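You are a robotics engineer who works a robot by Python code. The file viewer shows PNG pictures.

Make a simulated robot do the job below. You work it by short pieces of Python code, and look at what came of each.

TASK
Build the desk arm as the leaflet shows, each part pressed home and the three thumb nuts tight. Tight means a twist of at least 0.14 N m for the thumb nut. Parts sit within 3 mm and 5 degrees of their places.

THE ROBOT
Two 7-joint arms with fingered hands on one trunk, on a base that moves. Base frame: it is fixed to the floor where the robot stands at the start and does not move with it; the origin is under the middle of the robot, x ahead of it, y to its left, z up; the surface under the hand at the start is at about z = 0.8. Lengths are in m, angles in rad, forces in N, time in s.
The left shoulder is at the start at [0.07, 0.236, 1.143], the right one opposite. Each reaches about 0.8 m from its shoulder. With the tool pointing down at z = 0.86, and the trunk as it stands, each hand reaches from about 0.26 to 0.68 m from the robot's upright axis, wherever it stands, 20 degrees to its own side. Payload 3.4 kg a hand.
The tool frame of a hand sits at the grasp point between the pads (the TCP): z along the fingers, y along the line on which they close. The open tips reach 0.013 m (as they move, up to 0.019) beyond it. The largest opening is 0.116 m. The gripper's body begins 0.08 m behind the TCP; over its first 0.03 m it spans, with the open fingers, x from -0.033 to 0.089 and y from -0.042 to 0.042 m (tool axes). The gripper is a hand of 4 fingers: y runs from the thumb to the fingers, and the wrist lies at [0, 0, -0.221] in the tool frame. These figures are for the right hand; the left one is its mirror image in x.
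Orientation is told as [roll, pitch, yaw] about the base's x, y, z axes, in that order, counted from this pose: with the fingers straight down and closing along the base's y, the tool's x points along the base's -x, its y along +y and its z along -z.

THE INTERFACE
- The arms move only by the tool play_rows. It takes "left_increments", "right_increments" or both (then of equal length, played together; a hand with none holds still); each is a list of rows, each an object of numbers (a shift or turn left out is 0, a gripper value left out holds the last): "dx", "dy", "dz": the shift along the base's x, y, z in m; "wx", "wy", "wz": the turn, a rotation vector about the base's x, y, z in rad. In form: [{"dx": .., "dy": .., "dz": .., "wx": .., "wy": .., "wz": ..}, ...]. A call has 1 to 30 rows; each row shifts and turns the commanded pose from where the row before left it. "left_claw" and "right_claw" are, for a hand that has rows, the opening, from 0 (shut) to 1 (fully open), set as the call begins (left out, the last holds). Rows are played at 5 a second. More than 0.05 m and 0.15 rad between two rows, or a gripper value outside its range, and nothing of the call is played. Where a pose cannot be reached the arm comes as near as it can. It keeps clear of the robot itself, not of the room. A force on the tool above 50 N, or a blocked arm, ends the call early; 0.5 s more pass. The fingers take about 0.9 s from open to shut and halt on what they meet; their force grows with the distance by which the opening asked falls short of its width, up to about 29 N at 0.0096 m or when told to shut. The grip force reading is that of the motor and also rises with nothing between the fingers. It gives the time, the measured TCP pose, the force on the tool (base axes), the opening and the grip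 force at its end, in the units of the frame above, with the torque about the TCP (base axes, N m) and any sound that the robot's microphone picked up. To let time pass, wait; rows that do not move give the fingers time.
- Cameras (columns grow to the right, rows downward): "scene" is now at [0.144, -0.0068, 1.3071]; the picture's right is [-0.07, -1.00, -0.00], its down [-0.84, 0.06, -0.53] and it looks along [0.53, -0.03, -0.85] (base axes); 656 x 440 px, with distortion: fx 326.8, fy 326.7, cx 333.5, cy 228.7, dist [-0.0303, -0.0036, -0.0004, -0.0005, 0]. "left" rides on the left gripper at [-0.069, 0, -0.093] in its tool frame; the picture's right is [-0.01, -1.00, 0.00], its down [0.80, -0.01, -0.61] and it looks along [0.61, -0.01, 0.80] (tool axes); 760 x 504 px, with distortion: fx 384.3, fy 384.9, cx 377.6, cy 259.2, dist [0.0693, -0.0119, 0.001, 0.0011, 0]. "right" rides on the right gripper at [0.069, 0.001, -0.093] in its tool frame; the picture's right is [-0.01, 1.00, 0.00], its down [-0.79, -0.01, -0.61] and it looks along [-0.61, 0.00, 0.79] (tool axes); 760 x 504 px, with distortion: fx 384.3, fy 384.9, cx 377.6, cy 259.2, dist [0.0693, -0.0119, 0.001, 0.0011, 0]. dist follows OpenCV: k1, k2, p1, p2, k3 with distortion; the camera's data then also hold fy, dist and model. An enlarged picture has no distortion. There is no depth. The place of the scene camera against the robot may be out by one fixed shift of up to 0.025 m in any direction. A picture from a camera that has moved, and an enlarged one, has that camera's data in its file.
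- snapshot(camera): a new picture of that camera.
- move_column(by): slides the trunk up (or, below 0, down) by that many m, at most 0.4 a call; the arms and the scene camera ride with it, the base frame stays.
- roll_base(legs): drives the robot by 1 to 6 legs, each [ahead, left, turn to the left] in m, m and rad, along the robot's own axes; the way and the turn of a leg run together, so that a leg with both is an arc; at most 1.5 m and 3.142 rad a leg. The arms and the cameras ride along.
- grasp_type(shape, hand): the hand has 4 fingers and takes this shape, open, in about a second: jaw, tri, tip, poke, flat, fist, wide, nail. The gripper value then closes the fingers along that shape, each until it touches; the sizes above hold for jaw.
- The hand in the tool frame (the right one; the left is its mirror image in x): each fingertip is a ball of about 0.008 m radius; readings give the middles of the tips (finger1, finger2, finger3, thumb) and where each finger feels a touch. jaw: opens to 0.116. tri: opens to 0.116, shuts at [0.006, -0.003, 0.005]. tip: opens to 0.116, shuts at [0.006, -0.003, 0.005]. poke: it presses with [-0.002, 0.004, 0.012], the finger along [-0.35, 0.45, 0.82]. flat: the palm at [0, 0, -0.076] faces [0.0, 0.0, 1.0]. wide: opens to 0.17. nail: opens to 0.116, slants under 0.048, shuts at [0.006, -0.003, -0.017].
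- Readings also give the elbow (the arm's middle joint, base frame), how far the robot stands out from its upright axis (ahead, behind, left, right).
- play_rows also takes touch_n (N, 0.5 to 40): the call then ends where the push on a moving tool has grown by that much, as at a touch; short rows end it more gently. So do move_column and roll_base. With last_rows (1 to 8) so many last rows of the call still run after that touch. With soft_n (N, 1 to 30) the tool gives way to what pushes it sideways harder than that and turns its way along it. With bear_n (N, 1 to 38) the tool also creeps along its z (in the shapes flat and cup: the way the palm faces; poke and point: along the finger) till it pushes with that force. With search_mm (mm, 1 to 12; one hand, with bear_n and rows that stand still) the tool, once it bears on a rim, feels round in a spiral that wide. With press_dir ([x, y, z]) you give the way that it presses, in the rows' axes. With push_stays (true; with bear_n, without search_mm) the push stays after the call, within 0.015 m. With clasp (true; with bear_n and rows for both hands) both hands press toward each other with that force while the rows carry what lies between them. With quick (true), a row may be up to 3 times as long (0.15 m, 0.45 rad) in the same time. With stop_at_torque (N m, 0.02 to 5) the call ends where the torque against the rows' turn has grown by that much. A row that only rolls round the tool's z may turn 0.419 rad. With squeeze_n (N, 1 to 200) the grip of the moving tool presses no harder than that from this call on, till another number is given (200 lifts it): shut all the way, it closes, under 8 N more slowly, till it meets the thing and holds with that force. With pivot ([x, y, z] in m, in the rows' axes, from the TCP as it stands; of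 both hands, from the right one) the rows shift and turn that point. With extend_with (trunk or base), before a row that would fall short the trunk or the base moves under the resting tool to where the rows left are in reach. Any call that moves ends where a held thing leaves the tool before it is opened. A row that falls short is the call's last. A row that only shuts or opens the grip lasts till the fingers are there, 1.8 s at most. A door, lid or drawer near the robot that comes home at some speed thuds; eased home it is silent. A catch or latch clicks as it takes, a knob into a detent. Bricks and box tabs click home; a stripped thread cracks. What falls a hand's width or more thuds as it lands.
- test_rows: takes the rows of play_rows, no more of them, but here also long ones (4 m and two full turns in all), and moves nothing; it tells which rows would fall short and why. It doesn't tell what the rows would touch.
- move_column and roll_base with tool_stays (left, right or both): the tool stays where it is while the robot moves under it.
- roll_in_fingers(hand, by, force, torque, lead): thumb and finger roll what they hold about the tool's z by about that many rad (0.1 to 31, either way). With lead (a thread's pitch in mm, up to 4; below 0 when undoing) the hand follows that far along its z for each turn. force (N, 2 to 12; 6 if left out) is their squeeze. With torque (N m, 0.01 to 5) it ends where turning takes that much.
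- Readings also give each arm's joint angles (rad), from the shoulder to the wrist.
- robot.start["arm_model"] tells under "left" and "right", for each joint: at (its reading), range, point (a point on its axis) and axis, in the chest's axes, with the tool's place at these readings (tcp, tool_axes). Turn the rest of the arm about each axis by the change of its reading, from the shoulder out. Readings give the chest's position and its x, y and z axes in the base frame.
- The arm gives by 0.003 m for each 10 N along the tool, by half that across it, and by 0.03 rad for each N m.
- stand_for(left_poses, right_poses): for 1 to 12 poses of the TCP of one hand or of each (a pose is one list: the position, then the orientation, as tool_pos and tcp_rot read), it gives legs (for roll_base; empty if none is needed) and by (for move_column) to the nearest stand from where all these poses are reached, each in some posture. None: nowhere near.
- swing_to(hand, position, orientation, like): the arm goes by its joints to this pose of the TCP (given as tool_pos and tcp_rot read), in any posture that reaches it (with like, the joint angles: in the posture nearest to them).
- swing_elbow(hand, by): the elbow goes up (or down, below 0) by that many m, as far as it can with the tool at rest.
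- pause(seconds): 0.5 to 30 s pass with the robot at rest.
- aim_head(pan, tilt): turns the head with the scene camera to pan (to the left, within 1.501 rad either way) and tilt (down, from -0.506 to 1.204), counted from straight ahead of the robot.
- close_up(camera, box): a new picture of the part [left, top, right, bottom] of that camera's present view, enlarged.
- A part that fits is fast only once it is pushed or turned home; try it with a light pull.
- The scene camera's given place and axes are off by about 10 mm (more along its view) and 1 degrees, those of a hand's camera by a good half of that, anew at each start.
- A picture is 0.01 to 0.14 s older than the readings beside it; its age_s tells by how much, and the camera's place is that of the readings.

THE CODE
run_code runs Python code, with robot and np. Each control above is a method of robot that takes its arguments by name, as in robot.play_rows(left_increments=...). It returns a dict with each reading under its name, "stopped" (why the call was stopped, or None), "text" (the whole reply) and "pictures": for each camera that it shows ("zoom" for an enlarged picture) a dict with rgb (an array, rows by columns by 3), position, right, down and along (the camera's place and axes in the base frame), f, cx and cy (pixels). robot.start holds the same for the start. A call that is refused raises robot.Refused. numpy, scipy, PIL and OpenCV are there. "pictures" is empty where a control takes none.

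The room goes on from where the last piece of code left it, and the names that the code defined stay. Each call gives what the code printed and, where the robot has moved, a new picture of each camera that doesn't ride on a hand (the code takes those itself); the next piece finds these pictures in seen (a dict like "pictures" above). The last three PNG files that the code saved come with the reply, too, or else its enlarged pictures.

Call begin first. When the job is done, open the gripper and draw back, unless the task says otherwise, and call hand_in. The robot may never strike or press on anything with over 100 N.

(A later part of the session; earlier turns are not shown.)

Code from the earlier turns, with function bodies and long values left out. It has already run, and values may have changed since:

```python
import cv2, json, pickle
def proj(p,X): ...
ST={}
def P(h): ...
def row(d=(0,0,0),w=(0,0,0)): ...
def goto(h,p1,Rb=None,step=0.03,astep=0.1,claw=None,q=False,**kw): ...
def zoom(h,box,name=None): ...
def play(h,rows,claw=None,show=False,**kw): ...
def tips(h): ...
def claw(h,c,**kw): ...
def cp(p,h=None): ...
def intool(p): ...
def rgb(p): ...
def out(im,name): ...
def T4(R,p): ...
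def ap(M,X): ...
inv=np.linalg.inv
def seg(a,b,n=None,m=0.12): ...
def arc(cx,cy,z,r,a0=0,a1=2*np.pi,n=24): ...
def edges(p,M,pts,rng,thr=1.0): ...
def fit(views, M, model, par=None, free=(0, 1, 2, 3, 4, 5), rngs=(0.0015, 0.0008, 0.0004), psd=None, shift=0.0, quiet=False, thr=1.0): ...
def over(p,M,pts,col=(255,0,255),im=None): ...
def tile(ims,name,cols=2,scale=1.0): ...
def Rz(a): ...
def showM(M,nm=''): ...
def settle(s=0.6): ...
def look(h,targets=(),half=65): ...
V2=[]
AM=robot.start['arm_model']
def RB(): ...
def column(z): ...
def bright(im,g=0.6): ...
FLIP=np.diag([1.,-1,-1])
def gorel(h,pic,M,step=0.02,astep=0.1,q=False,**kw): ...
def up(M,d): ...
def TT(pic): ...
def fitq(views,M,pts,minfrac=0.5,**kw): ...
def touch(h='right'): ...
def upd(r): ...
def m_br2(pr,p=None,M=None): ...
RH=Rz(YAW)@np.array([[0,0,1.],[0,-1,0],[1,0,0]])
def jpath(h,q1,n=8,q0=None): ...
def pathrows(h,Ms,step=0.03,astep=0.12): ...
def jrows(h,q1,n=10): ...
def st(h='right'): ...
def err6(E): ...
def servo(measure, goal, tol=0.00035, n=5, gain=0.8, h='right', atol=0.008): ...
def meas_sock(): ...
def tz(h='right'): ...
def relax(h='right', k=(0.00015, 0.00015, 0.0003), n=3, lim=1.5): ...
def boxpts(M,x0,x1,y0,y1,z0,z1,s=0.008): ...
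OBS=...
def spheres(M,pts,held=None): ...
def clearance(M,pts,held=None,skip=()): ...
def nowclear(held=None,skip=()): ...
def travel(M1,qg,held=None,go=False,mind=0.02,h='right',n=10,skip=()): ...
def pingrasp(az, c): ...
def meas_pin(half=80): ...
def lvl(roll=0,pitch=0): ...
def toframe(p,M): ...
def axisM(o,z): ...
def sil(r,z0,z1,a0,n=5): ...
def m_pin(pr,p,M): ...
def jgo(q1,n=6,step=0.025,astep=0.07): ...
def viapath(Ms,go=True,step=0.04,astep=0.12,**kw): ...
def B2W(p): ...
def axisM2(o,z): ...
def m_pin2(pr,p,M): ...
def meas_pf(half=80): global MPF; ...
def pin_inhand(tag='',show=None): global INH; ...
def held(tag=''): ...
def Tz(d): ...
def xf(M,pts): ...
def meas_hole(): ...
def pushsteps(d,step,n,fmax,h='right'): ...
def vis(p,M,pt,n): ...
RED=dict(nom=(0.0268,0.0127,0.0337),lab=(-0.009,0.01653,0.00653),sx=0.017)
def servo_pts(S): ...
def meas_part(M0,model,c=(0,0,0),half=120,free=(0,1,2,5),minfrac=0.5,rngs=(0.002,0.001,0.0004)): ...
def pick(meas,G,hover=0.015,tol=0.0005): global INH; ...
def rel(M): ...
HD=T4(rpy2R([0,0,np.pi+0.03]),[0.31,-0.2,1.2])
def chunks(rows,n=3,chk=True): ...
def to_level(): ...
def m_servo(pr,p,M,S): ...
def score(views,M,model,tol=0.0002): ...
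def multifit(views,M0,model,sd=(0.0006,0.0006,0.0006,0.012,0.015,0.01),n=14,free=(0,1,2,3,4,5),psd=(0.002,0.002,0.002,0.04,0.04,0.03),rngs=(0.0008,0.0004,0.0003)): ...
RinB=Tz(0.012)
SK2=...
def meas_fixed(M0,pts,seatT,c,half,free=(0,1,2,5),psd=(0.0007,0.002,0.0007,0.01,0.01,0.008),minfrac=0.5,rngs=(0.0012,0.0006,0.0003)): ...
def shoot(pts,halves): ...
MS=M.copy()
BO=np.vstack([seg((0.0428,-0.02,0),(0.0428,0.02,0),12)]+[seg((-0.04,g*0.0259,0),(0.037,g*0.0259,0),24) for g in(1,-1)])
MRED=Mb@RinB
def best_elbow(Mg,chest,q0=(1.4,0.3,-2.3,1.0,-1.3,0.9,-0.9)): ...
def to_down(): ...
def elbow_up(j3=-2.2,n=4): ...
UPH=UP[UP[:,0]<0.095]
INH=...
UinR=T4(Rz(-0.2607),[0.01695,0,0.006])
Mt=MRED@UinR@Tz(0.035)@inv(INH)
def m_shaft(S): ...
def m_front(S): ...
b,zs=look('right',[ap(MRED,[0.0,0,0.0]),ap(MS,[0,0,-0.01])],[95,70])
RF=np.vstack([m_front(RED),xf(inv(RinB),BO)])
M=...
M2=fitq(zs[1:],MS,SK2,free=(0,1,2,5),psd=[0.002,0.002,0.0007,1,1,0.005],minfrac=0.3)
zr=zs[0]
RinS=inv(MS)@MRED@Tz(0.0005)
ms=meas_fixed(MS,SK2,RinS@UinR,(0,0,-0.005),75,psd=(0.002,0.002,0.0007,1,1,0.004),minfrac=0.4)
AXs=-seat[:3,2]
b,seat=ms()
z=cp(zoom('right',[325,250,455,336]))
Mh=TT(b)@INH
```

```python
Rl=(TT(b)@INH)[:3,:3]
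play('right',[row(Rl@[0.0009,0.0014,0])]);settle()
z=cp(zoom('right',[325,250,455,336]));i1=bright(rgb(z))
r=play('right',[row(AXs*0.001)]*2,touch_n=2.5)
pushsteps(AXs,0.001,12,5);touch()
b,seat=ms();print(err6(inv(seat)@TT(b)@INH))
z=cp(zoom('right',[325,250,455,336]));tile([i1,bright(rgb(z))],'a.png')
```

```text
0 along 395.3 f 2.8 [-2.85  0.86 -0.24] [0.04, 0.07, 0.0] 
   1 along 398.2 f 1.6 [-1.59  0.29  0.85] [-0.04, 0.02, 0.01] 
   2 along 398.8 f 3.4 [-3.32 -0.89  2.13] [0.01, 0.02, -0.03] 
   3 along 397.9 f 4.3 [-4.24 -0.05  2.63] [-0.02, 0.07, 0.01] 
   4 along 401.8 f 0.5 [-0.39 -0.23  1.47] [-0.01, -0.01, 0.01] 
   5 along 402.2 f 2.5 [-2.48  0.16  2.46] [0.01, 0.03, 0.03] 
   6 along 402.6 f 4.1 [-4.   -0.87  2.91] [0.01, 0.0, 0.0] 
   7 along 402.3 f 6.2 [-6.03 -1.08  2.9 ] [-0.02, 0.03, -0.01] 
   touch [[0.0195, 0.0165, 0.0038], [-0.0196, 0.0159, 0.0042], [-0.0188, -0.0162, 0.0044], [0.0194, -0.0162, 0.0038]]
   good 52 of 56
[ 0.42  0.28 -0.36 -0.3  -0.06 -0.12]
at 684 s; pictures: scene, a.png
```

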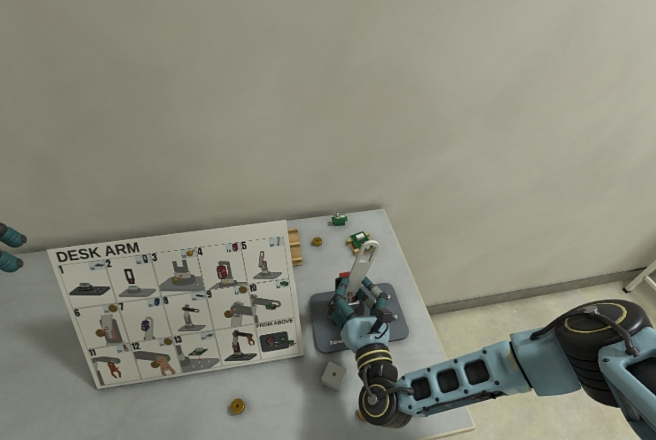

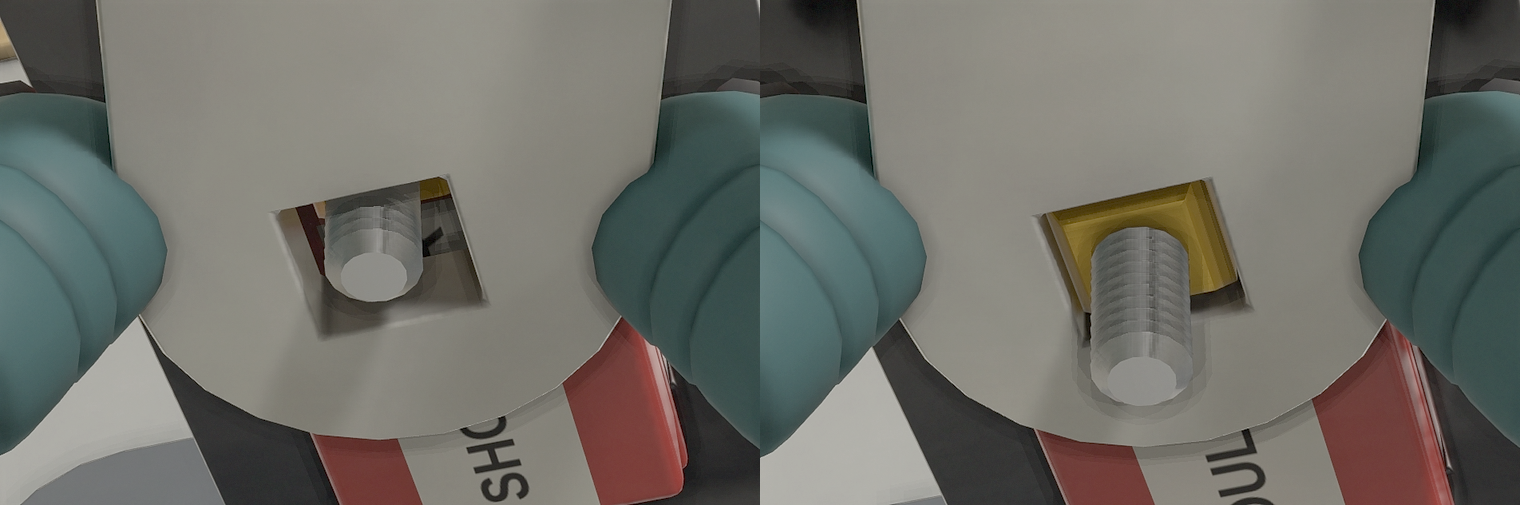

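```python
pushsteps(AXs,0.0007,5,9.3)
b,seat=ms();print(err6(inv(seat)@TT(b)@INH),err6(inv(MS)@ms.last))
i1=bright(rgb(zoom('right',[325,250,455,336])))
pushsteps(-AXs,0.001,7,2)
tile([i1,bright(rgb(zoom('right',[325,250,455,336])))],'a.png')
```

```text
> heard: snap
   0 along 402.6 f 8.2 [-8.06 -0.49  3.32] [0.02, 0.02, -0.08] 
   1 along 402.7 f 8.8 [-8.7  -0.81  3.18] [0.0, 0.03, -0.07] 
   2 along 403.5 f 10.4 [-10.29  -0.63   3.21] [0.01, 0.05, -0.03] 
   good 53 of 56
[ 0.81  0.73 -0.97 -0.75 -0.13 -0.02] [ 0.35 -0.05 -0.09  0.    0.    0.96]
   0 along -403.1 f -7.3 [-7.26  0.23  2.16] [0.02, 0.02, -0.03] 
   1 along -403.0 f -5.6 [-5.42 -1.4   2.29] [0.0, -0.02, -0.05] 
   2 along -402.8 f -4.7 [-4.64  0.3   2.09] [0.0, -0.02, -0.05] 
   3 along -402.5 f -3.3 [-3.27  0.29  1.91] [0.03, -0.01, -0.06] 
   4 along -401.3 f -0.9 [-0.8  -0.03  2.25] [0.03, -0.08, -0.04] 
   5 along -401.0 f -0.1 [ 0.02 -0.29  1.89] [0.03, -0.07, -0.06] 
   6 along -400.8 f 0.5 [ 0.57 -0.34  2.11] [0.04, -0.11, -0.03]
at 694 s; pictures: scene, a.png
```

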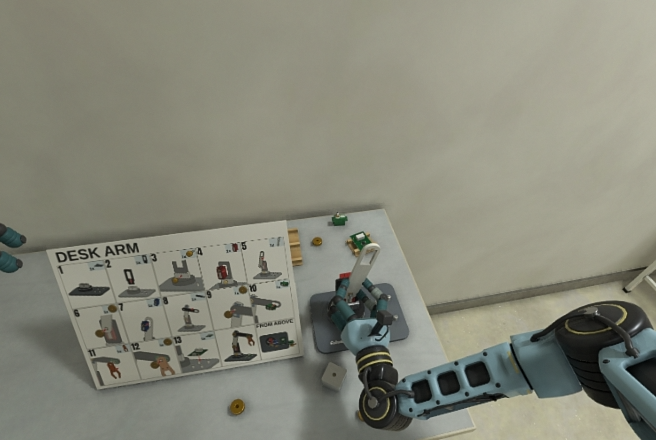

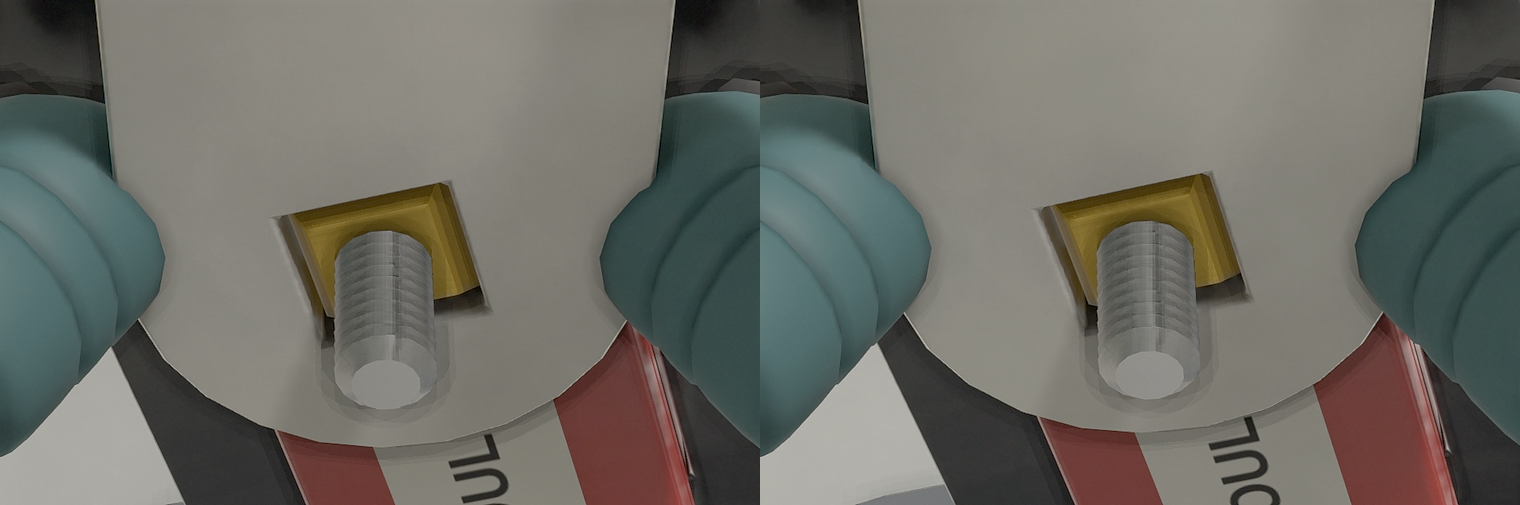

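```python
HOLD=False
claw('right',0.45);goto('right',P('right')-AXs*0.035,step=0.008)
MUP=MRED@UinR
OBS['up']=boxpts(MUP,-0.016,0.147,-0.017,0.017,-0.006,0.012)
viapath([T4(RH,[0.36,-0.2,1.02])]);column(1.34);to_down()
upd(robot.aim_head(pan=-0.25,tilt=1.05))
def m_nut(pr,p,M):
    R=0.01346;c=ap(inv(M),p['position']);o=[];v=[np.array([R*np.cos(np.pi/12+k*np.pi/6),R*np.sin(np.pi/12+k*np.pi/6),0]) for k in range(12)]
    for k in range(12):
        a,b=v[k],v[(k+1)%12];n=(a+b)/np.linalg.norm(a+b)
        if (c-a)@n>0.012: o.append(seg(a+[0,0,-0.0116],b+[0,0,-0.0116],3,0.2))
        elif (c-a)@n<-0.005: o.append(seg(a+[0,0,-0.0003],b+[0,0,-0.0003],3,0.2))
    return np.vstack(o)
MN2=T4(Rz(np.radians(11.6-30)),[0.2398,-0.0946,0.8125])
GN=T4(FLIP,[0,0,0.003])
viapath([up(MN2@GN,0.25)]);elbow_up(-1.8)
viapath([up(MN2@GN,0.05)]);claw('right',0.2)
mn=meas_part(MN2,m_nut,half=80);b,M=mn();showM(M);mn.show()
```

```text
right t 696.8 pos [ 0.4011 -0.0985  0.9386] rel.level [-0.0079 -0.0291  0.2712] F [ 0.5 -0.4 -0.2] M [0.02, -0.02, -0.03] w 0.0518 gf 0.2 
right t 698.2 pos [ 0.3606 -0.2013  1.0205] rel.level [-0.001   0.0011  0.0047] F [-0.1  0.2  0. ] M [-0.02, 0.0, -0.01] w 0.0522 gf 0.1 
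   q [ 1.045  1.059 -2.194  2.18  -1.019 -1.545 -2.538] clear {'up': 0.069}
column [-0.0909, -0.0091, 1.3351] None 
right t 701.7 pos [ 0.4425 -0.3497  1.0538] rel.level [-0.0168 -0.0038 -0.0029] F [-0.5  0.7 -0.1] M [0.03, 0.02, -0.03] w 0.0522 gf 0.0 
   q [ 1.147  1.361 -2.117  1.901 -1.152 -1.098 -2.154] clear {}
    [ 1.278  1.468 -2.009  2.049 -1.299 -0.522 -1.854]
    [ 1.4    1.574 -1.885  2.185 -1.47   0.066 -1.531]
    [ 1.485  1.677 -1.721  2.32  -1.663  0.667 -1.176]
    [ 1.536  1.773 -1.51   2.424 -1.799  1.265 -0.876]
right t 710.9 pos [ 0.3015 -0.2783  1.1985] rpy [ 0.005 -0.006 -3.122] F [-0.1 -0.1 -0.2] M [0.0, -0.02, 0.0] w 0.0522 gf 0.0 
   q [ 1.642  1.36  -1.377  2.18  -1.405  1.782 -0.677] clear {}
right t 713.8 pos [ 0.2414 -0.0928  1.0645] rpy [0.004 0.    2.824] F [-0.5  1.  -0.4] M [-0.04, 0.01, -0.02] w 0.052 gf 0.1 
   q [ 1.426  0.782 -1.639  2.29  -1.761  1.513  0.337] clear {}
   q [ 1.628  0.756 -1.847  2.286 -1.696  1.365  0.358] elbow [0.2219, -0.3938, 1.3516] clear [0.575 0.368 0.256]
right t 716.3 pos [ 0.2385 -0.0927  0.8666] rpy [-0.003  0.001  2.817] F [-0.4 -0.3 -0.9] M [-0.01, 0.0, 0.0] w 0.052 gf 0.1 
   q [ 1.26   0.59  -2.084  1.934 -2.128  1.061  0.391] clear {'blue': 0.018, 'pin': 0.037, 'table': 0.054}
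   good 32 of 36
 [ 0.2378 -0.094   0.809 ] euler [ 0.      0.     -0.3323]
at 719 s; pictures: scene, a.png
```

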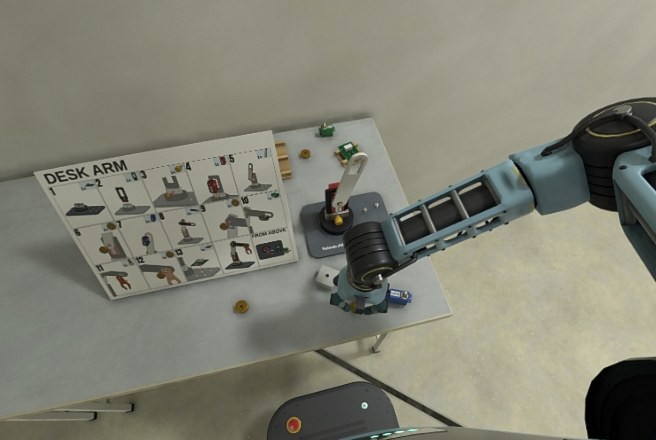

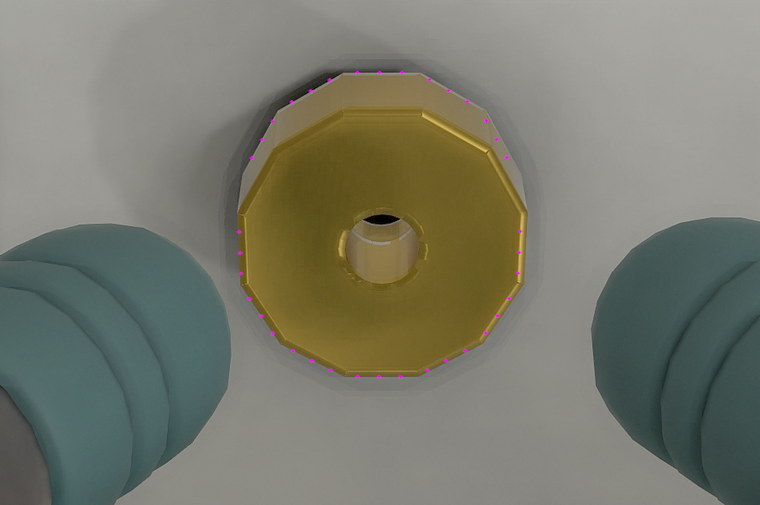

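```python
NUTP=np.array([0.01346,0.0116])
def m_nut(pr,p,M):
    R,H=NUTP if pr is None or np.size(pr)<2 else pr;c=ap(inv(M),p['position']);o=[];u=[np.array([np.cos(np.pi/12+k*np.pi/6),np.sin(np.pi/12+k*np.pi/6),0]) for k in range(12)]
    for k in range(12):
        a,b=u[k],u[(k+1)%12];n=(a+b)/np.linalg.norm(a+b);s=(c-a*0.0135)@n
        if s>0.012: o.append(seg(a*R+[0,0,-H],b*R+[0,0,-H],3,0.2))
        elif s<-0.005: o.append(seg(a*R+[0,0,-0.0005],b*R+[0,0,-0.0005],3,0.2))
    return np.vstack(o)
vs=[mn.z,V2[0][1][1],V2[1][1][1]]
M0=T4(Rz(-0.332),[0.2393,-0.094,0.812])
M,pr=fit(vs,M0,m_nut,[0.0138,0.0116],free=(0,1,2,5),shift=0.0006,rngs=(0.0012,0.0006,0.0003));showM(M)
tile([bright(over(v,Mi,m_nut(pr,v,M))) for v,Mi in zip(vs,fit.Ms)],'a.png',3,0.66)
```

```text
fit n 101 of 105 med mm 0.032 d [-0.0026 -0.0003 -0.0016  0.0051] par mm [13.6671 12.2948]
 [ 0.2367 -0.0935  0.8104] euler [ 0.      0.     -0.3269]
at 719 s; pictures: a.png
```

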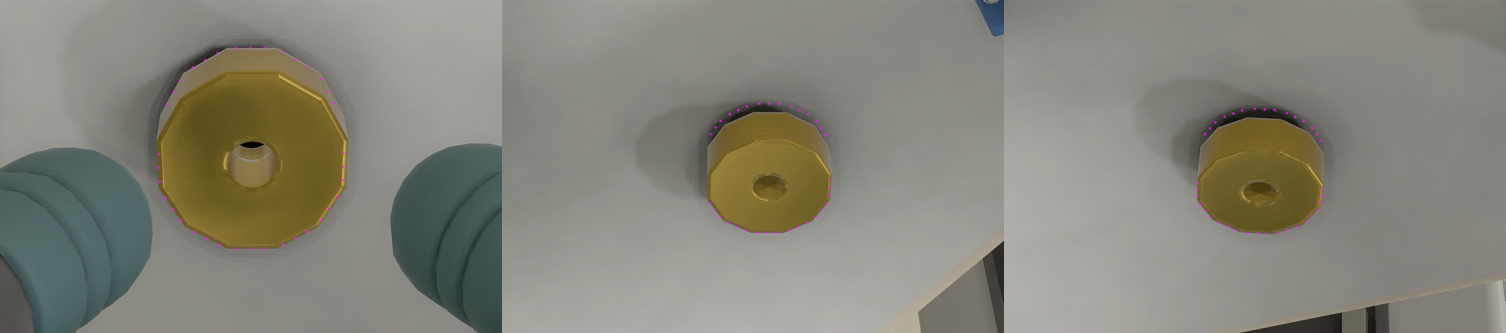

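```python
M0=T4(Rz(-0.33),[0.2398,-0.0943,0.8125])
M,pr=fit(vs,M0,m_nut,[0.0137,0.0088],free=(0,1,2,5),shift=0.0006,rngs=(0.0007,0.0004,0.0003));showM(M)
tile([bright(over(v,Mi,m_nut(pr,v,M))) for v,Mi in zip(vs,fit.Ms)],'a.png',3,0.66)
```

```text
fit n 105 of 105 med mm 0.009 d [ 0.0002 -0.0003  0.0006 -0.001 ] par mm [13.5005  9.5261]
 [ 0.2398 -0.0947  0.8131] euler [ 0.     0.    -0.331]
at 719 s; pictures: a.png
```

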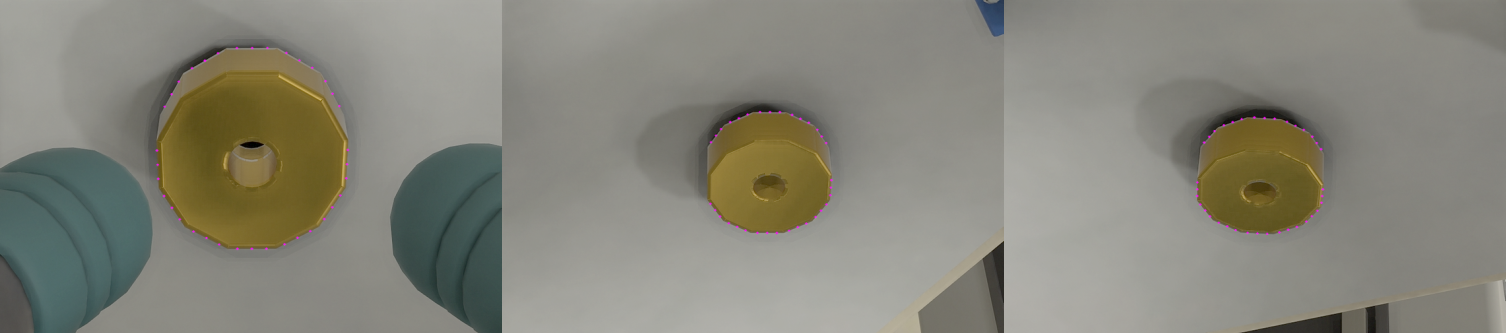

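```python
NUTP=np.array([0.0135,0.0095]);MN2=M.copy();MN2[2,3]=0.813
nut_pts=lambda a,p,M:m_nut(None,p,M)
def pick_nut(M0):
    global INH
    mn=meas_part(M0,nut_pts,half=90,rngs=(0.0012,0.0006,0.0003))
    b,M=pick(mn,T4(FLIP,[0,0,0.0055]),hover=0.012,tol=0.0004)
    r=play('right',[row((0,0,-0.0007))]*10,touch_n=2.5);st()
    b,M=mn();INH=inv(TT(b))@M;showM(INH@T4(FLIP,[0,0,0]),'nut in tool');return mn
mn=pick_nut(MN2)
claw('right',0.0,squeeze_n=20);settle();st();touch();print(tips('right'))
out(bright(rgb(zoom('right',[280,140,500,330]))),'a.png')
```

```text
good 36 of 36
   good 36 of 36
   err mm/deg [-0.37  0.6  12.64  0.09 -0.03  0.36] F [-0.7 -0.8  0. ]
   good 36 of 36
   err mm/deg [ 1.7   0.28  0.26  0.02 -0.05 -0.27] F [ 0.   0.3 -1.1]
   good 36 of 36
   err mm/deg [ 0.44 -0.01 -0.11  0.05 -0.07 -0.25] F [-0.3  0.6 -0.7]
   good 36 of 36
   err mm/deg [ 0.22  0.01  0.52 -0.07 -0.06  0.28] F [-0.7 -0.2  0. ]
   good 36 of 36
   err mm/deg [-0.3  -0.28 -0.22 -0.11  0.06 -0.29] F [-0.2 -0.3  0.8]
   q [ 1.161  0.517 -2.114  1.761 -2.168  0.97   0.375] clear {'blue': -0.003, 'pin': 0.017, 'table': 0.005}
  > stopped in row 9 (right hand): the force on the tool changed by as much as was asked; the commanded pose now lies on the row's line, as far along as the tool got
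right t 729.8 pos [ 0.2401 -0.0949  0.8141] rpy [-0.001 -0.001  2.804] F [ 1.4 -0.3  1.7] M [0.04, 0.03, -0.01] w 0.0237 gf 0.0 STOP stopped in row 9 (right hand): the force on the tool changed by as much as was asked; the commanded pose now lies on the row's line, as far along as the tool got
   good 36 of 36
nut in tool [ 0.0006 -0.0005  0.0006] euler [ 0.0005  0.0009 -0.0047]
right t 731.9 pos [ 0.2388 -0.0942  0.8152] rpy [-0.001 -0.001  2.804] F [-0.6 -0.4  2. ] M [-0.01, 0.0, -0.01] w 0.0 gf 18.0 
   touch None
[[ 0.0193  0.008   0.0047]
 [-0.019   0.007   0.0049]
 [-0.0193 -0.0057  0.0052]
 [ 0.0179 -0.0056  0.0051]]
at 732 s; pictures: scene, a.png
```

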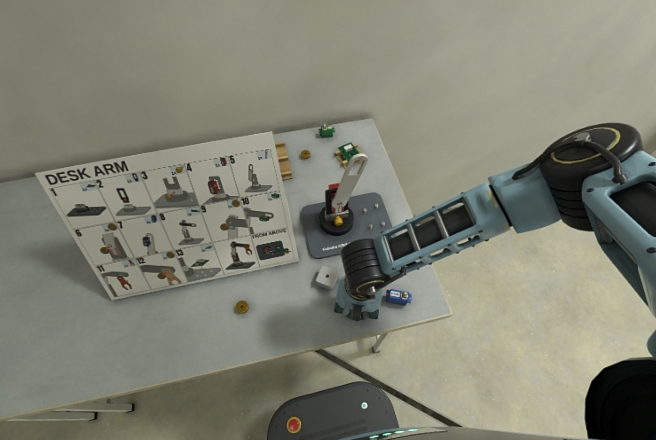

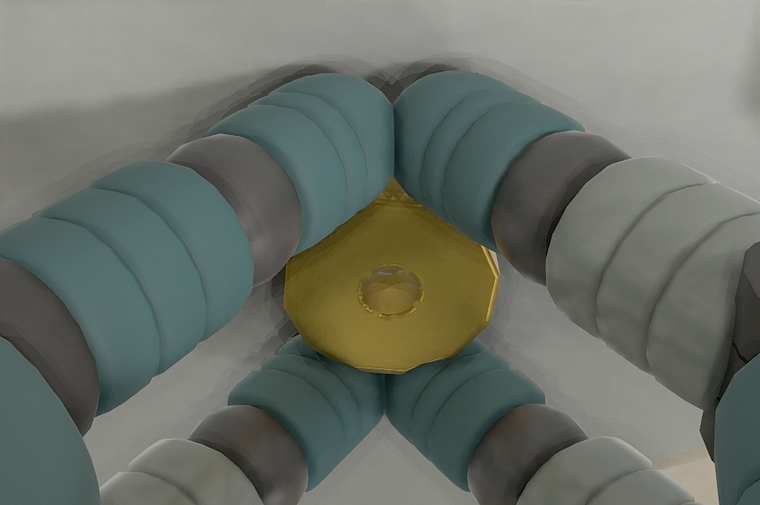

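```python
play('right',[row((0,0,0.001))]);claw('right',0.32);play('right',[row((0,0,0.005))]*4);st()
def pick_nut(M0):
    global INH
    mn=meas_part(M0,nut_pts,half=100,rngs=(0.0015,0.0007,0.0003))
    b,M=pick(mn,T4(FLIP,[-0.019,0,0.0055]),hover=0.012,tol=0.0005)
    r=play('right',[row((0,0,-0.0007))]*10,touch_n=2.5);st()
    play('right',[row((0,0,0.0012))])
    b,M=mn();INH=inv(TT(b))@M;showM(INH@T4(FLIP,[0,0,0]),'nut in tool');st();return mn
mn=pick_nut(MN2)
claw('right',0.0,squeeze_n=16);settle();st();touch();print(tips('right'))
NB=[290,100,490,260]
i1=bright(rgb(zoom('right',NB)))
play('right',[row((0,0,0.003))]*6);settle();st();touch()
tile([i1,bright(rgb(zoom('right',NB)))],'a.png')
```

```text
right t 734.8 pos [ 0.2404 -0.0944  0.8357] rpy [-0.001 -0.001  2.804] F [-0.4 -0.3  0.6] M [-0.03, 0.02, 0.04] w 0.0377 gf 0.0 
   good 11 of 36
Traceback (most recent call last):
  File "code130", line 6, in pick_nut
    b,M=pick(mn,T4(FLIP,[-0.019,0,0.0055]),hover=0.012,tol=0.0005)
        ~~~~^^^^^^^^^^^^^^^^^^^^^^^^^^^^^^^^^^^^^^^^^^^^^^^^^^^^^^
  File "code103", line 4, in pick
    INH=inv(G);b,M=meas();gorel('right',b,up(M@G,hover),step=0.008,touch_n=4,q=True)
                   ~~~~^^
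  File "code102", line 12, in f
    M=fitq(zs,f.M,model,free=free,psd=[0.003,0.003,0.0008,0.02,0.02,0.03],rngs=rngs,quiet=True,minfrac=minfrac);f.z=zs[0];f.last=M;f.M=M.copy();f.M[2,3]=M0[2,3];return b,M
  File "code40", line 14, in fitq
    out(bright(over(views[0],M2,model(None,views[0],M2))),'bad.png');raise Bad('poor fit')
                                                                     ^^^^^^^^^^^^^^^^^^^^^
Bad: poor fit
at 735 s; pictures: scene, bad.png
```

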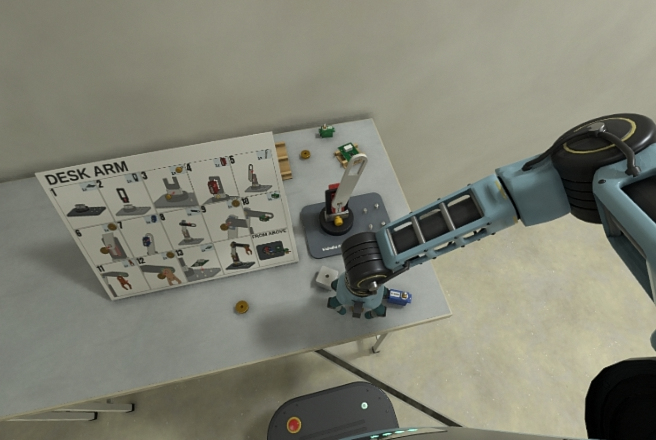

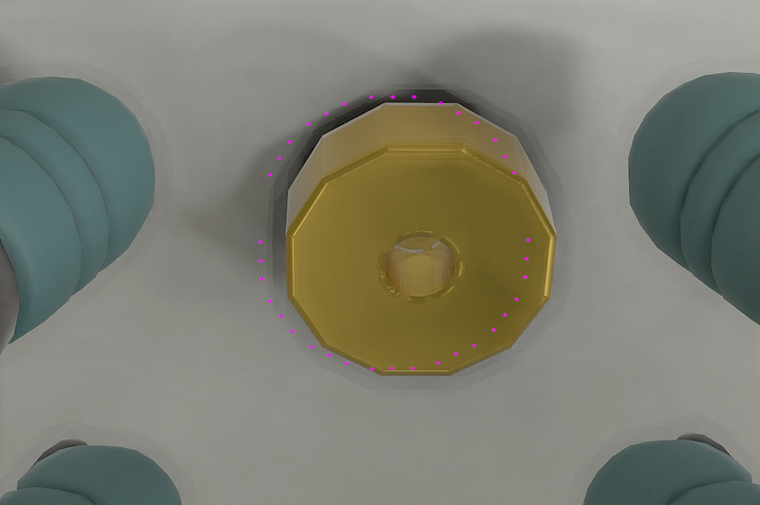

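```python
def coarse(p,M,model,rx=0.006,ry=0.006,ra=0.0,s=0.0005,sa=0.04):
    pts=model(None,p,M) if callable(model) else model;edges(p,M,pts,0.001)
    g=cv2.GaussianBlur(p['_g'],(0,0),1.2);gx=cv2.Sobel(g,cv2.CV_32F,1,0);gy=cv2.Sobel(g,cv2.CV_32F,0,1);best=(-1,None)
    for a in(np.arange(-ra,ra+1e-9,sa) if ra else[0]):
        Ma=M@T4(Rz(a),[0,0,0]);X=ap(Ma,pts[:,:3]);u=proj(p,X);t=proj(p,X+pts[:,3:]@Ma[:3,:3].T*1e-4)-u;t/=np.linalg.norm(t,axis=1)[:,None];n=np.c_[-t[:,1],t[:,0]]
        jx=(proj(p,X+M[:3,0]*1e-3)-u)*1e3;jy=(proj(p,X+M[:3,1]*1e-3)-u)*1e3
        dx,dy=[v.ravel() for v in np.meshgrid(np.arange(-rx,rx+1e-9,s),np.arange(-ry,ry+1e-9,s))]
        U=(u[None]+dx[:,None,None]*jx+dy[:,None,None]*jy).astype('float32')
        v=np.linalg.norm(cv2.remap(gx,U[...,0],U[...,1],1)*n[None,:,:1]+cv2.remap(gy,U[...,0],U[...,1],1)*n[None,:,1:],axis=2)
        sc=np.sqrt(np.minimum(v,80)).mean(1);i=sc.argmax()
        if sc[i]>best[0]: best=(sc[i],M@T4(Rz(a),[dx[i],dy[i],0]))
    return best[1]
def meas_part(M0,model,c=(0,0,0),half=120,free=(0,1,2,5),minfrac=0.6,rngs=(0.001,0.0006,0.0003),r=0.004,ra=0.0):
    def f():
        b,zs=look('right',[ap(f.M,c)],half)
        M=fitq(zs,coarse(zs[0],f.M,model,r,r,ra),model,free=free,psd=[0.003,0.003,0.0008,0.02,0.02,0.03],rngs=rngs,quiet=True,minfrac=minfrac);f.z=zs[0];f.last=M;f.M=M.copy();f.M[2,3]=M0[2,3];return b,M
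    f.M=M0.copy();f.show=lambda n='a.png':out(bright(over(f.z,f.last,model(0,f.z,f.last) if callable(model) else model)),n);return f
def pick_nut(M0):
    global INH
    mn=meas_part(M0,nut_pts,half=100,ra=0.08)
    b,M=pick(mn,T4(FLIP,[-0.019,0,0.0055]),hover=0.012,tol=0.0005)
    r=play('right',[row((0,0,-0.0007))]*10,touch_n=2.5);st()
    play('right',[row((0,0,0.0012))])
    b,M=mn();INH=inv(TT(b))@M;showM(INH@T4(FLIP,[0,0,0]),'nut in tool');st();return mn
mn=pick_nut(MN2)
claw('right',0.0,squeeze_n=16);settle();st();touch();print(tips('right'))
NB=[290,100,490,260]
i1=bright(rgb(zoom('right',NB)))
play('right',[row((0,0,0.003))]*6);settle();st();touch()
tile([i1,bright(rgb(zoom('right',NB)))],'a.png')
```

```text
good 33 of 33
   good 33 of 33
   err mm/deg [ 0.43 -0.16 12.43 -0.22 -0.03 -0.14] F [ 0.4 -0.9 -1. ]
   good 33 of 33
   err mm/deg [-0.27  0.74 -0.86  0.23  0.11 -0.01] F [ 0.7  0.1 -0.5]
   good 36 of 36
   err mm/deg [-0.28 -0.42 -0.21  0.23  0.08  0.05] F [-0.3  1.  -1.3]
   q [ 1.131  0.527 -2.112  1.815 -2.231  0.993  0.454] clear {'blue': 0.014, 'pin': 0.035, 'table': 0.005}
  > stopped in row 10 (right hand): the force on the tool changed by as much as was asked; the commanded pose now lies on the row's line, as far along as the tool got
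right t 743.3 pos [ 0.2198 -0.0911  0.8144] rpy [-0.005 -0.001  2.791] F [ 1.6 -1.4  1.5] M [-0.03, 0.01, 0.03] w 0.0376 gf 0.1 STOP stopped in row 10 (right hand): the force on the tool changed by as much as was asked; the commanded pose now lies on the row's line, as far along as the tool got
   good 33 of 33
nut in tool [0.0186 0.0004 0.0012] euler [-0.0034  0.002  -0.0013]
right t 744.3 pos [ 0.2211 -0.0908  0.8143] rpy [-0.005 -0.001  2.791] F [-0.2 -0.1  0.2] M [0.03, 0.01, 0.0] w 0.0376 gf 0.2 
right t 746.4 pos [ 0.2212 -0.0908  0.8142] rpy [-0.005 -0.001  2.791] F [0.8 0.6 0. ] M [0.0, -0.02, 0.03] w 0.0148 gf 13.7 
   touch [[0.0189, 0.016, 0.004], None, None, [0.0195, -0.0122, 0.0045]]
[[ 0.0184  0.0218  0.0048]
 [-0.0192  0.0062  0.0047]
 [-0.0192 -0.0068  0.005 ]
 [ 0.0191 -0.0181  0.0045]]
right t 748.6 pos [ 0.2193 -0.091   0.8341] rpy [-0.005 -0.001  2.791] F [ 0.4  0.4 -0.1] M [0.02, -0.02, -0.02] w 0.0128 gf 7.3 
   touch [[0.02, 0.0154, 0.0042], None, None, [0.0197, -0.0115, 0.0038]]
at 749 s; pictures: scene, a.png
```

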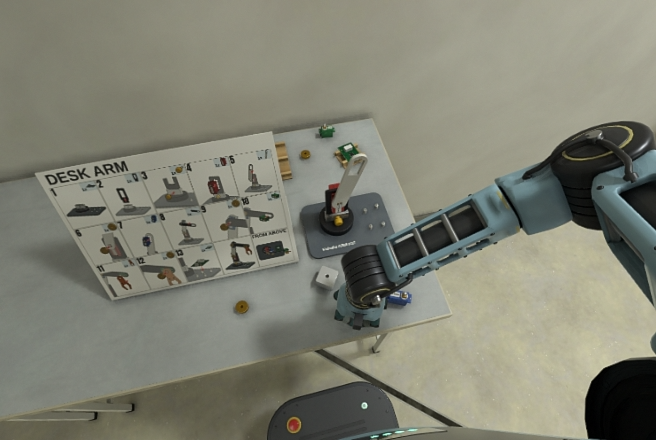

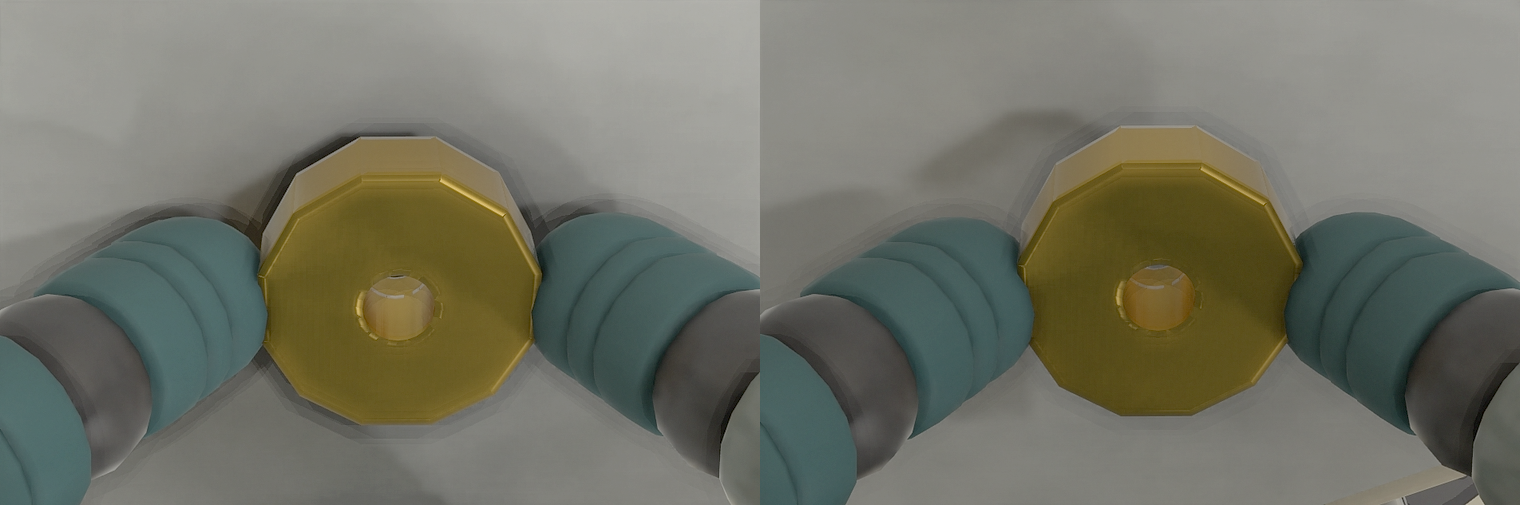

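```python
def nut_inhand(show=None,n=6):
    global INH
    p=intool(zoom('right',NB));M=multifit([p],coarse(p,INH,nut_pts,0.003,0.003),nut_pts,n=n,sd=(0.0003,0.0003,0.0005,0.03,0.04,0.01),psd=(0.002,0.002,0.001,0.05,0.08,0.05)) if n else None
    INH=M;showM(INH@T4(FLIP,[0,0,0]),'   nut in tool')
    if show: out(bright(over(p,M,nut_pts(0,p,M))),show)
nut_inhand()
for i in range(3): settle(2.5);st();touch()
print(tips('right'));nut_inhand('a.png')
```

```text
score 28.0 [-0.12  0.22  0.12 -2.03 -2.54  0.79]
   score 28.0 [-0.12  0.17  0.09 -1.66 -2.43  0.64]
   score 28.0 [-0.13  0.2   0.08 -1.84 -2.46  0.71]
   nut in tool [0.0195 0.0011 0.001 ] euler [-0.0393  0.0461 -0.016 ]
right t 751.1 pos [ 0.2193 -0.091   0.834 ] rpy [-0.005 -0.001  2.791] F [-0.5  0.  -0.2] M [0.03, 0.01, -0.06] w 0.0128 gf 7.3 
   touch [[0.0199, 0.0151, 0.0041], None, None, [0.0205, -0.0126, 0.0035]]
right t 753.6 pos [ 0.2193 -0.091   0.834 ] rpy [-0.005 -0.001  2.791] F [-0.3  1.   0.2] M [-0.02, 0.03, -0.02] w 0.0128 gf 7.0 
   touch [[0.0203, 0.0153, 0.0039], None, None, [0.02, -0.0117, 0.0033]]
right t 756.1 pos [ 0.2193 -0.091   0.834 ] rpy [-0.005 -0.001  2.791] F [-0.4 -0.3 -0.6] M [-0.01, -0.01, 0.0] w 0.0128 gf 7.3 
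   touch [[0.02, 0.016, 0.005], None, None, [0.0192, -0.0119, 0.0039]]
[[ 0.0196  0.0193  0.0039]
 [-0.0192  0.0062  0.0047]
 [-0.0186 -0.006   0.0048]
 [ 0.0191 -0.0181  0.0045]]
   score 28.0 [ 0.01  0.02 -0.   -0.15  0.   -0.  ]
   score 28.0 [ 0.    0.02  0.   -0.14 -0.06  0.04]
   score 27.9 [ 0.   -0.06 -0.05  0.47  0.15  0.  ]
   nut in tool [0.0195 0.0011 0.0011] euler [-0.0419  0.046  -0.0159]
at 756 s; pictures: scene, a.png
```

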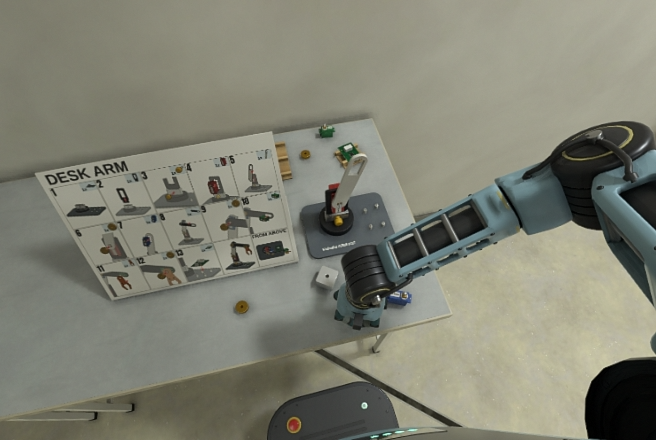

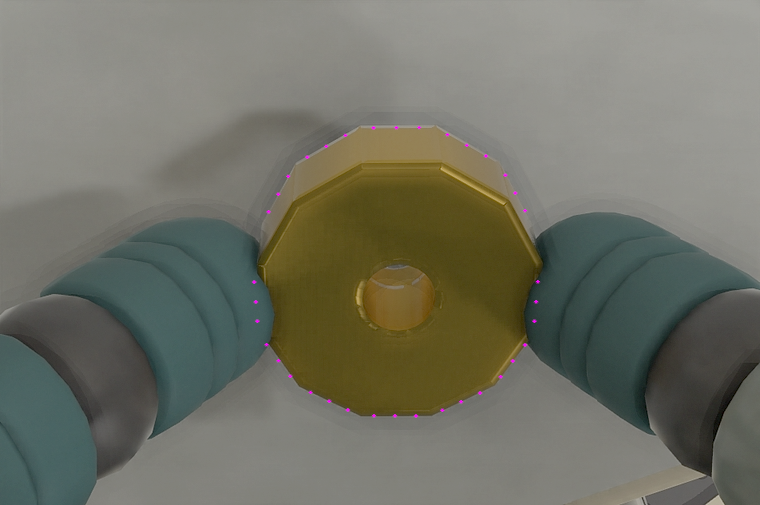

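```python
def m_nut2(pr,p,M):
    R,H=NUTP;c=ap(inv(M),p['position']);o=[m_nut(None,p,M)];u=[np.array([np.cos(np.pi/12+k*np.pi/6),np.sin(np.pi/12+k*np.pi/6),0]) for k in range(12)]
    for k in range(12):
        a,b=u[k],u[(k+1)%12];n=(a+b)/np.linalg.norm(a+b)
        if (c-a*0.0135)@n>0.012: o.append(seg(a*R+[0,0,-0.0005],b*R+[0,0,-0.0005],3,0.2))
    return np.vstack(o)
def nut_inhand(show=None):
    global INH
    p=intool(zoom('right',NB));M0=T4(FLIP,INH[:3,3])
    M=multifit([p],coarse(p,M0,m_nut2,0.003,0.003,0.12,sa=0.02),m_nut2,n=5,sd=(0.0003,0.0003,0.0003,0.01,0.03,0.005),psd=(0.002,0.002,0.0005,0.01,0.03,0.05),rngs=(0.0004,0.0003,0.0002))
    INH=M;showM(INH@T4(FLIP,[0,0,0]),'   nut in tool')
    if show: out(bright(over(p,M,m_nut2(0,p,M))),show)
play('right',[row()]*3,0.0,squeeze_n=14);settle();st();touch();nut_inhand('a.png')
```

```text
right t 757.7 pos [ 0.2193 -0.091   0.834 ] rpy [-0.005 -0.001  2.791] F [0.  0.2 0. ] M [0.01, 0.0, 0.01] w 0.0135 gf 6.2 
   touch [[0.0201, 0.0152, 0.0041], None, None, [0.0198, -0.0117, 0.0043]]
   score 36.4 [-0.1  -0.13  0.15 -0.24 -0.11 -1.19]
   score 36.4 [-0.09 -0.13  0.16 -0.21 -0.11 -1.26]
   score 36.4 [-0.1  -0.13  0.14 -0.18 -0.09 -1.23]
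   nut in tool [0.0199 0.0013 0.0009] euler [-0.0041  0.002   0.0008]
at 758 s; pictures: scene, a.png
```

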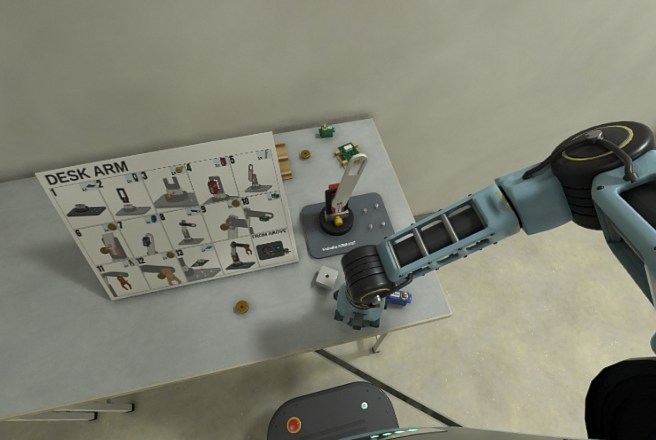

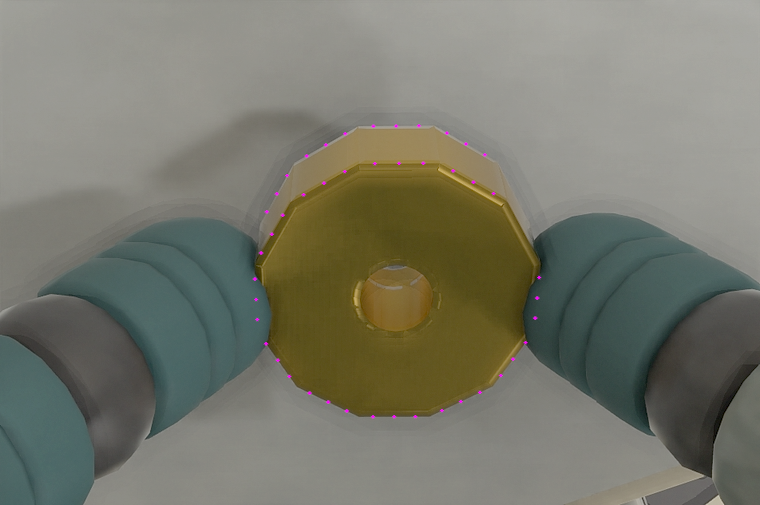

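```python
import inspect
np.set_printoptions(precision=4,suppress=True,linewidth=160)
for k in 'HD HD2 HL C_ref RH MS MRED MUP RinS RED NUTP NB INH'.split(): print(k,globals()[k])
print(list(ST.keys()))
print(AM['right']['range']); print(AM['left']['range'])
```

```text
HD [[ 0.9996  0.03    0.      0.31  ]
 [ 0.03   -0.9996  0.     -0.2   ]
 [ 0.      0.     -1.      1.2   ]
 [ 0.      0.      0.      1.    ]]
HD2 [[ 0.9181  0.0799  0.3882  0.33  ]
 [ 0.0736 -0.9968  0.0311 -0.25  ]
 [ 0.3894 -0.     -0.9211  1.14  ]
 [ 0.      0.      0.      1.    ]]
HL [[ 0.      0.0843  0.9964  0.45  ]
 [ 0.     -0.9964  0.0843 -0.27  ]
 [ 1.      0.      0.      1.06  ]
 [ 0.      0.      0.      1.    ]]
C_ref [[ 0.9966 -0.0829  0.     -0.0785]
 [ 0.0829  0.9966  0.      0.0593]
 [ 0.      0.      1.      1.34  ]
 [ 0.      0.      0.      1.    ]]
RH [[ 0.      0.0843  0.9964]
 [ 0.     -0.9964  0.0843]
 [ 1.      0.      0.    ]]
MS [[ 0.9979 -0.0643  0.      0.4585]
 [ 0.0643  0.9979  0.     -0.0896]
 [ 0.      0.      1.      0.8531]
 [ 0.      0.      0.      1.    ]]
MRED [[ 0.029  -0.0717 -0.997   0.4455]
 [ 0.0008  0.9974 -0.0717 -0.0908]
 [ 0.9996  0.0013  0.029   0.9005]
 [ 0.      0.      0.      1.    ]]
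MUP [[ 0.0465 -0.0618 -0.997   0.44  ]
 [-0.2563  0.9639 -0.0717 -0.0912]
 [ 0.9655  0.2589  0.029   0.9176]
 [ 0.      0.      0.      1.    ]]
RinS [[ 0.029  -0.0074 -0.9996 -0.0135]
 [-0.001   1.     -0.0074 -0.0003]
 [ 0.9996  0.0013  0.029   0.0474]
 [ 0.      0.      0.      1.    ]]
RED {'nom': (0.0268, 0.0127, 0.0337), 'lab': (-0.009, 0.01653, 0.00653), 'sx': 0.017, 'pr': array([ 0.0269,  0.0128,  0.0339, -0.0095,  0.0405])}
NUTP [0.0135 0.0095]
NB [290, 100, 490, 260]
INH [[ 1.      0.0008 -0.002   0.0199]
 [ 0.0008 -1.     -0.0041  0.0013]
 [-0.002   0.0041 -1.      0.0009]
 [ 0.      0.      0.      1.    ]]
['stopped', 'time', 'left_tool_pos', 'left_tcp_rot', 'left_wrist_force', 'left_mean force', 'left_moment', 'left_gripper_width', 'left_grip_force', 'left_shape', 'left_fingertips', 'left_joint angles', 'left_elbow', 'right_tool_pos', 'right_tcp_rot', 'right_wrist_force', 'right_mean force', 'right_moment', 'right_gripper_width', 'right_grip_force', 'right_shape', 'right_fingertips', 'right_joint angles', 'right_elbow', 'trunk travel left (down, up)', 'robot x, y, heading', 'stands out', 'chest position', 'chest axes', 'head pan, tilt', "left joints allow a turn about the tool's z of", "right joints allow a turn about the tool's z of", 'left hand out of reach, approached as far as the arm can', 'stopped in row 4 (right hand)', 'right hand out of reach, approached as far as the arm can', 'heard', 'stopped in row 9 (right hand)', 'stopped in row 10 (right hand)', 'right_touch']
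[[-1.15192, 2.96706], [-0.40143, 2.56563], [-2.56563, 2.56563], [0.03491, 2.51327], [-2.86234, 2.86234], [-2.00713, 2.00713], [-3.00197, 3.00197]]
[[-1.15192, 2.96706], [-0.40143, 2.56563], [-2.56563, 2.56563], [0.03491, 2.51327], [-2.86234, 2.86234], [-2.00713, 2.00713], [-3.00197, 3.00197]]
at 758 s; pictures: none, as the robot has not moved
```

```python
HOLD=True
play('right',[row((0,0,0.012))]*6);held();st()
column(1.35);held()
play('right',[row((0,0,0.025))]*6);held();st()
nut_inhand()
print(rel(HD)[:3,3])
viapath([rel(HD)],step=0.025,astep=0.08);held()
nut_inhand('a.png')
```

```text
right t 759.4 pos [ 0.2191 -0.092   0.9047] rpy [-0.007 -0.001  2.791] F [-0.3  0.5 -0.7] M [0.01, -0.02, 0.0] w 0.0135 gf 6.5 
column [-0.0913, -0.0083, 1.3486] None 
right t 762.2 pos [ 0.2198 -0.0927  1.0665] rpy [0.    0.003 2.797] F [0.3 0.7 0.1] M [-0.01, -0.01, -0.03] w 0.013 gf 6.1 
   score 36.7 [ 0.35 -0.31  0.56  0.77 -0.32 -1.98]
   score 36.7 [ 0.35 -0.31  0.55  0.8  -0.31 -2.02]
   score 36.7 [ 0.35 -0.31  0.55  0.75 -0.32 -1.99]
   nut in tool [0.0212 0.0016 0.0003] euler [ 0.0135  0.0053 -0.0054]
[ 0.3025 -0.2775  1.2052]
right t 764.9 pos [ 0.3017 -0.2772  1.2065] rpy [-0.003 -0.01  -3.127] F [-1.  -0.2  0. ] M [-0.01, -0.01, -0.01] w 0.013 gf 6.5 
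   q [ 1.843  1.354 -1.578  2.166 -1.368  1.754 -0.679] clear {}
   score 40.0 [ 0.12  0.15  0.22 -1.16 -1.9   1.24]
   score 40.0 [ 0.11  0.15  0.2  -1.19 -1.89  1.25]
   score 34.4 [ 0.33 -0.03 -0.19  0.34  1.49  0.98]
   nut in tool [0.0219 0.0009 0.0001] euler [-0.0206  0.0329 -0.002 ]
at 765 s; pictures: scene, a.png
```

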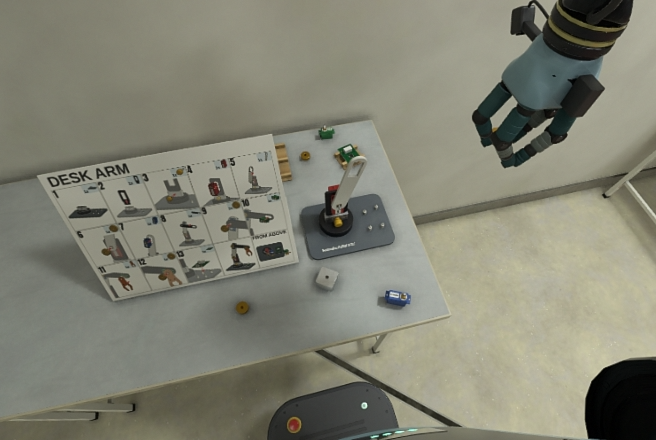

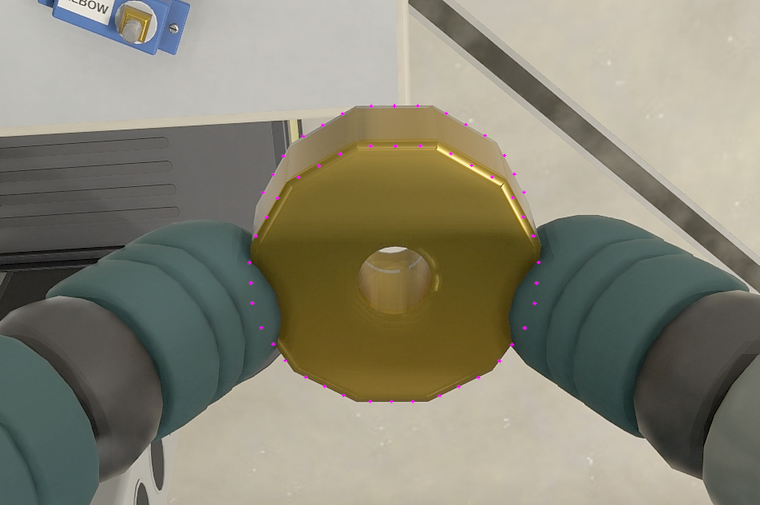

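```python
print(ST['right_fingertips']);touch()
nut_inhand()
settle(1.0);print(ST['right_fingertips']);touch()
nut_inhand('a.png')
```

```text
[[0.0196, 0.0193, 0.0039], [-0.0185, 0.0047, 0.0046], [-0.0189, -0.0047, 0.005], [0.0176, -0.0164, 0.0034]]
   touch [[0.0211, 0.0144, 0.0036], None, None, [0.0206, -0.012, 0.0049]]
   score 40.0 [-0.    0.   -0.01 -1.2  -1.88  0.14]
   score 40.0 [ 0.01  0.    0.02 -1.19 -1.9   0.11]
   score 34.8 [ 0.21 -0.18 -0.41  0.34  1.49 -0.13]
   nut in tool [0.0219 0.0009 0.0001] euler [-0.021   0.0329 -0.0028]
[[0.0189, 0.0194, 0.0041], [-0.0185, 0.0047, 0.0046], [-0.0186, -0.0059, 0.0047], [0.0176, -0.0164, 0.0034]]
   touch [[0.0208, 0.0138, 0.0045], None, None, [0.0212, -0.0117, 0.0044]]
   score 36.5 [-0.43  0.21 -1.01  0.07  1.72 -0.2 ]
   score 36.5 [-0.42  0.21 -1.    0.04  1.71 -0.17]
   score 35.6 [-0.43  0.19 -0.99  0.26  1.6  -0.26]
   nut in tool [0.0219 0.0012 0.0011] euler [ 0.0012 -0.03    0.0035]
at 766 s; pictures: scene, a.png
```

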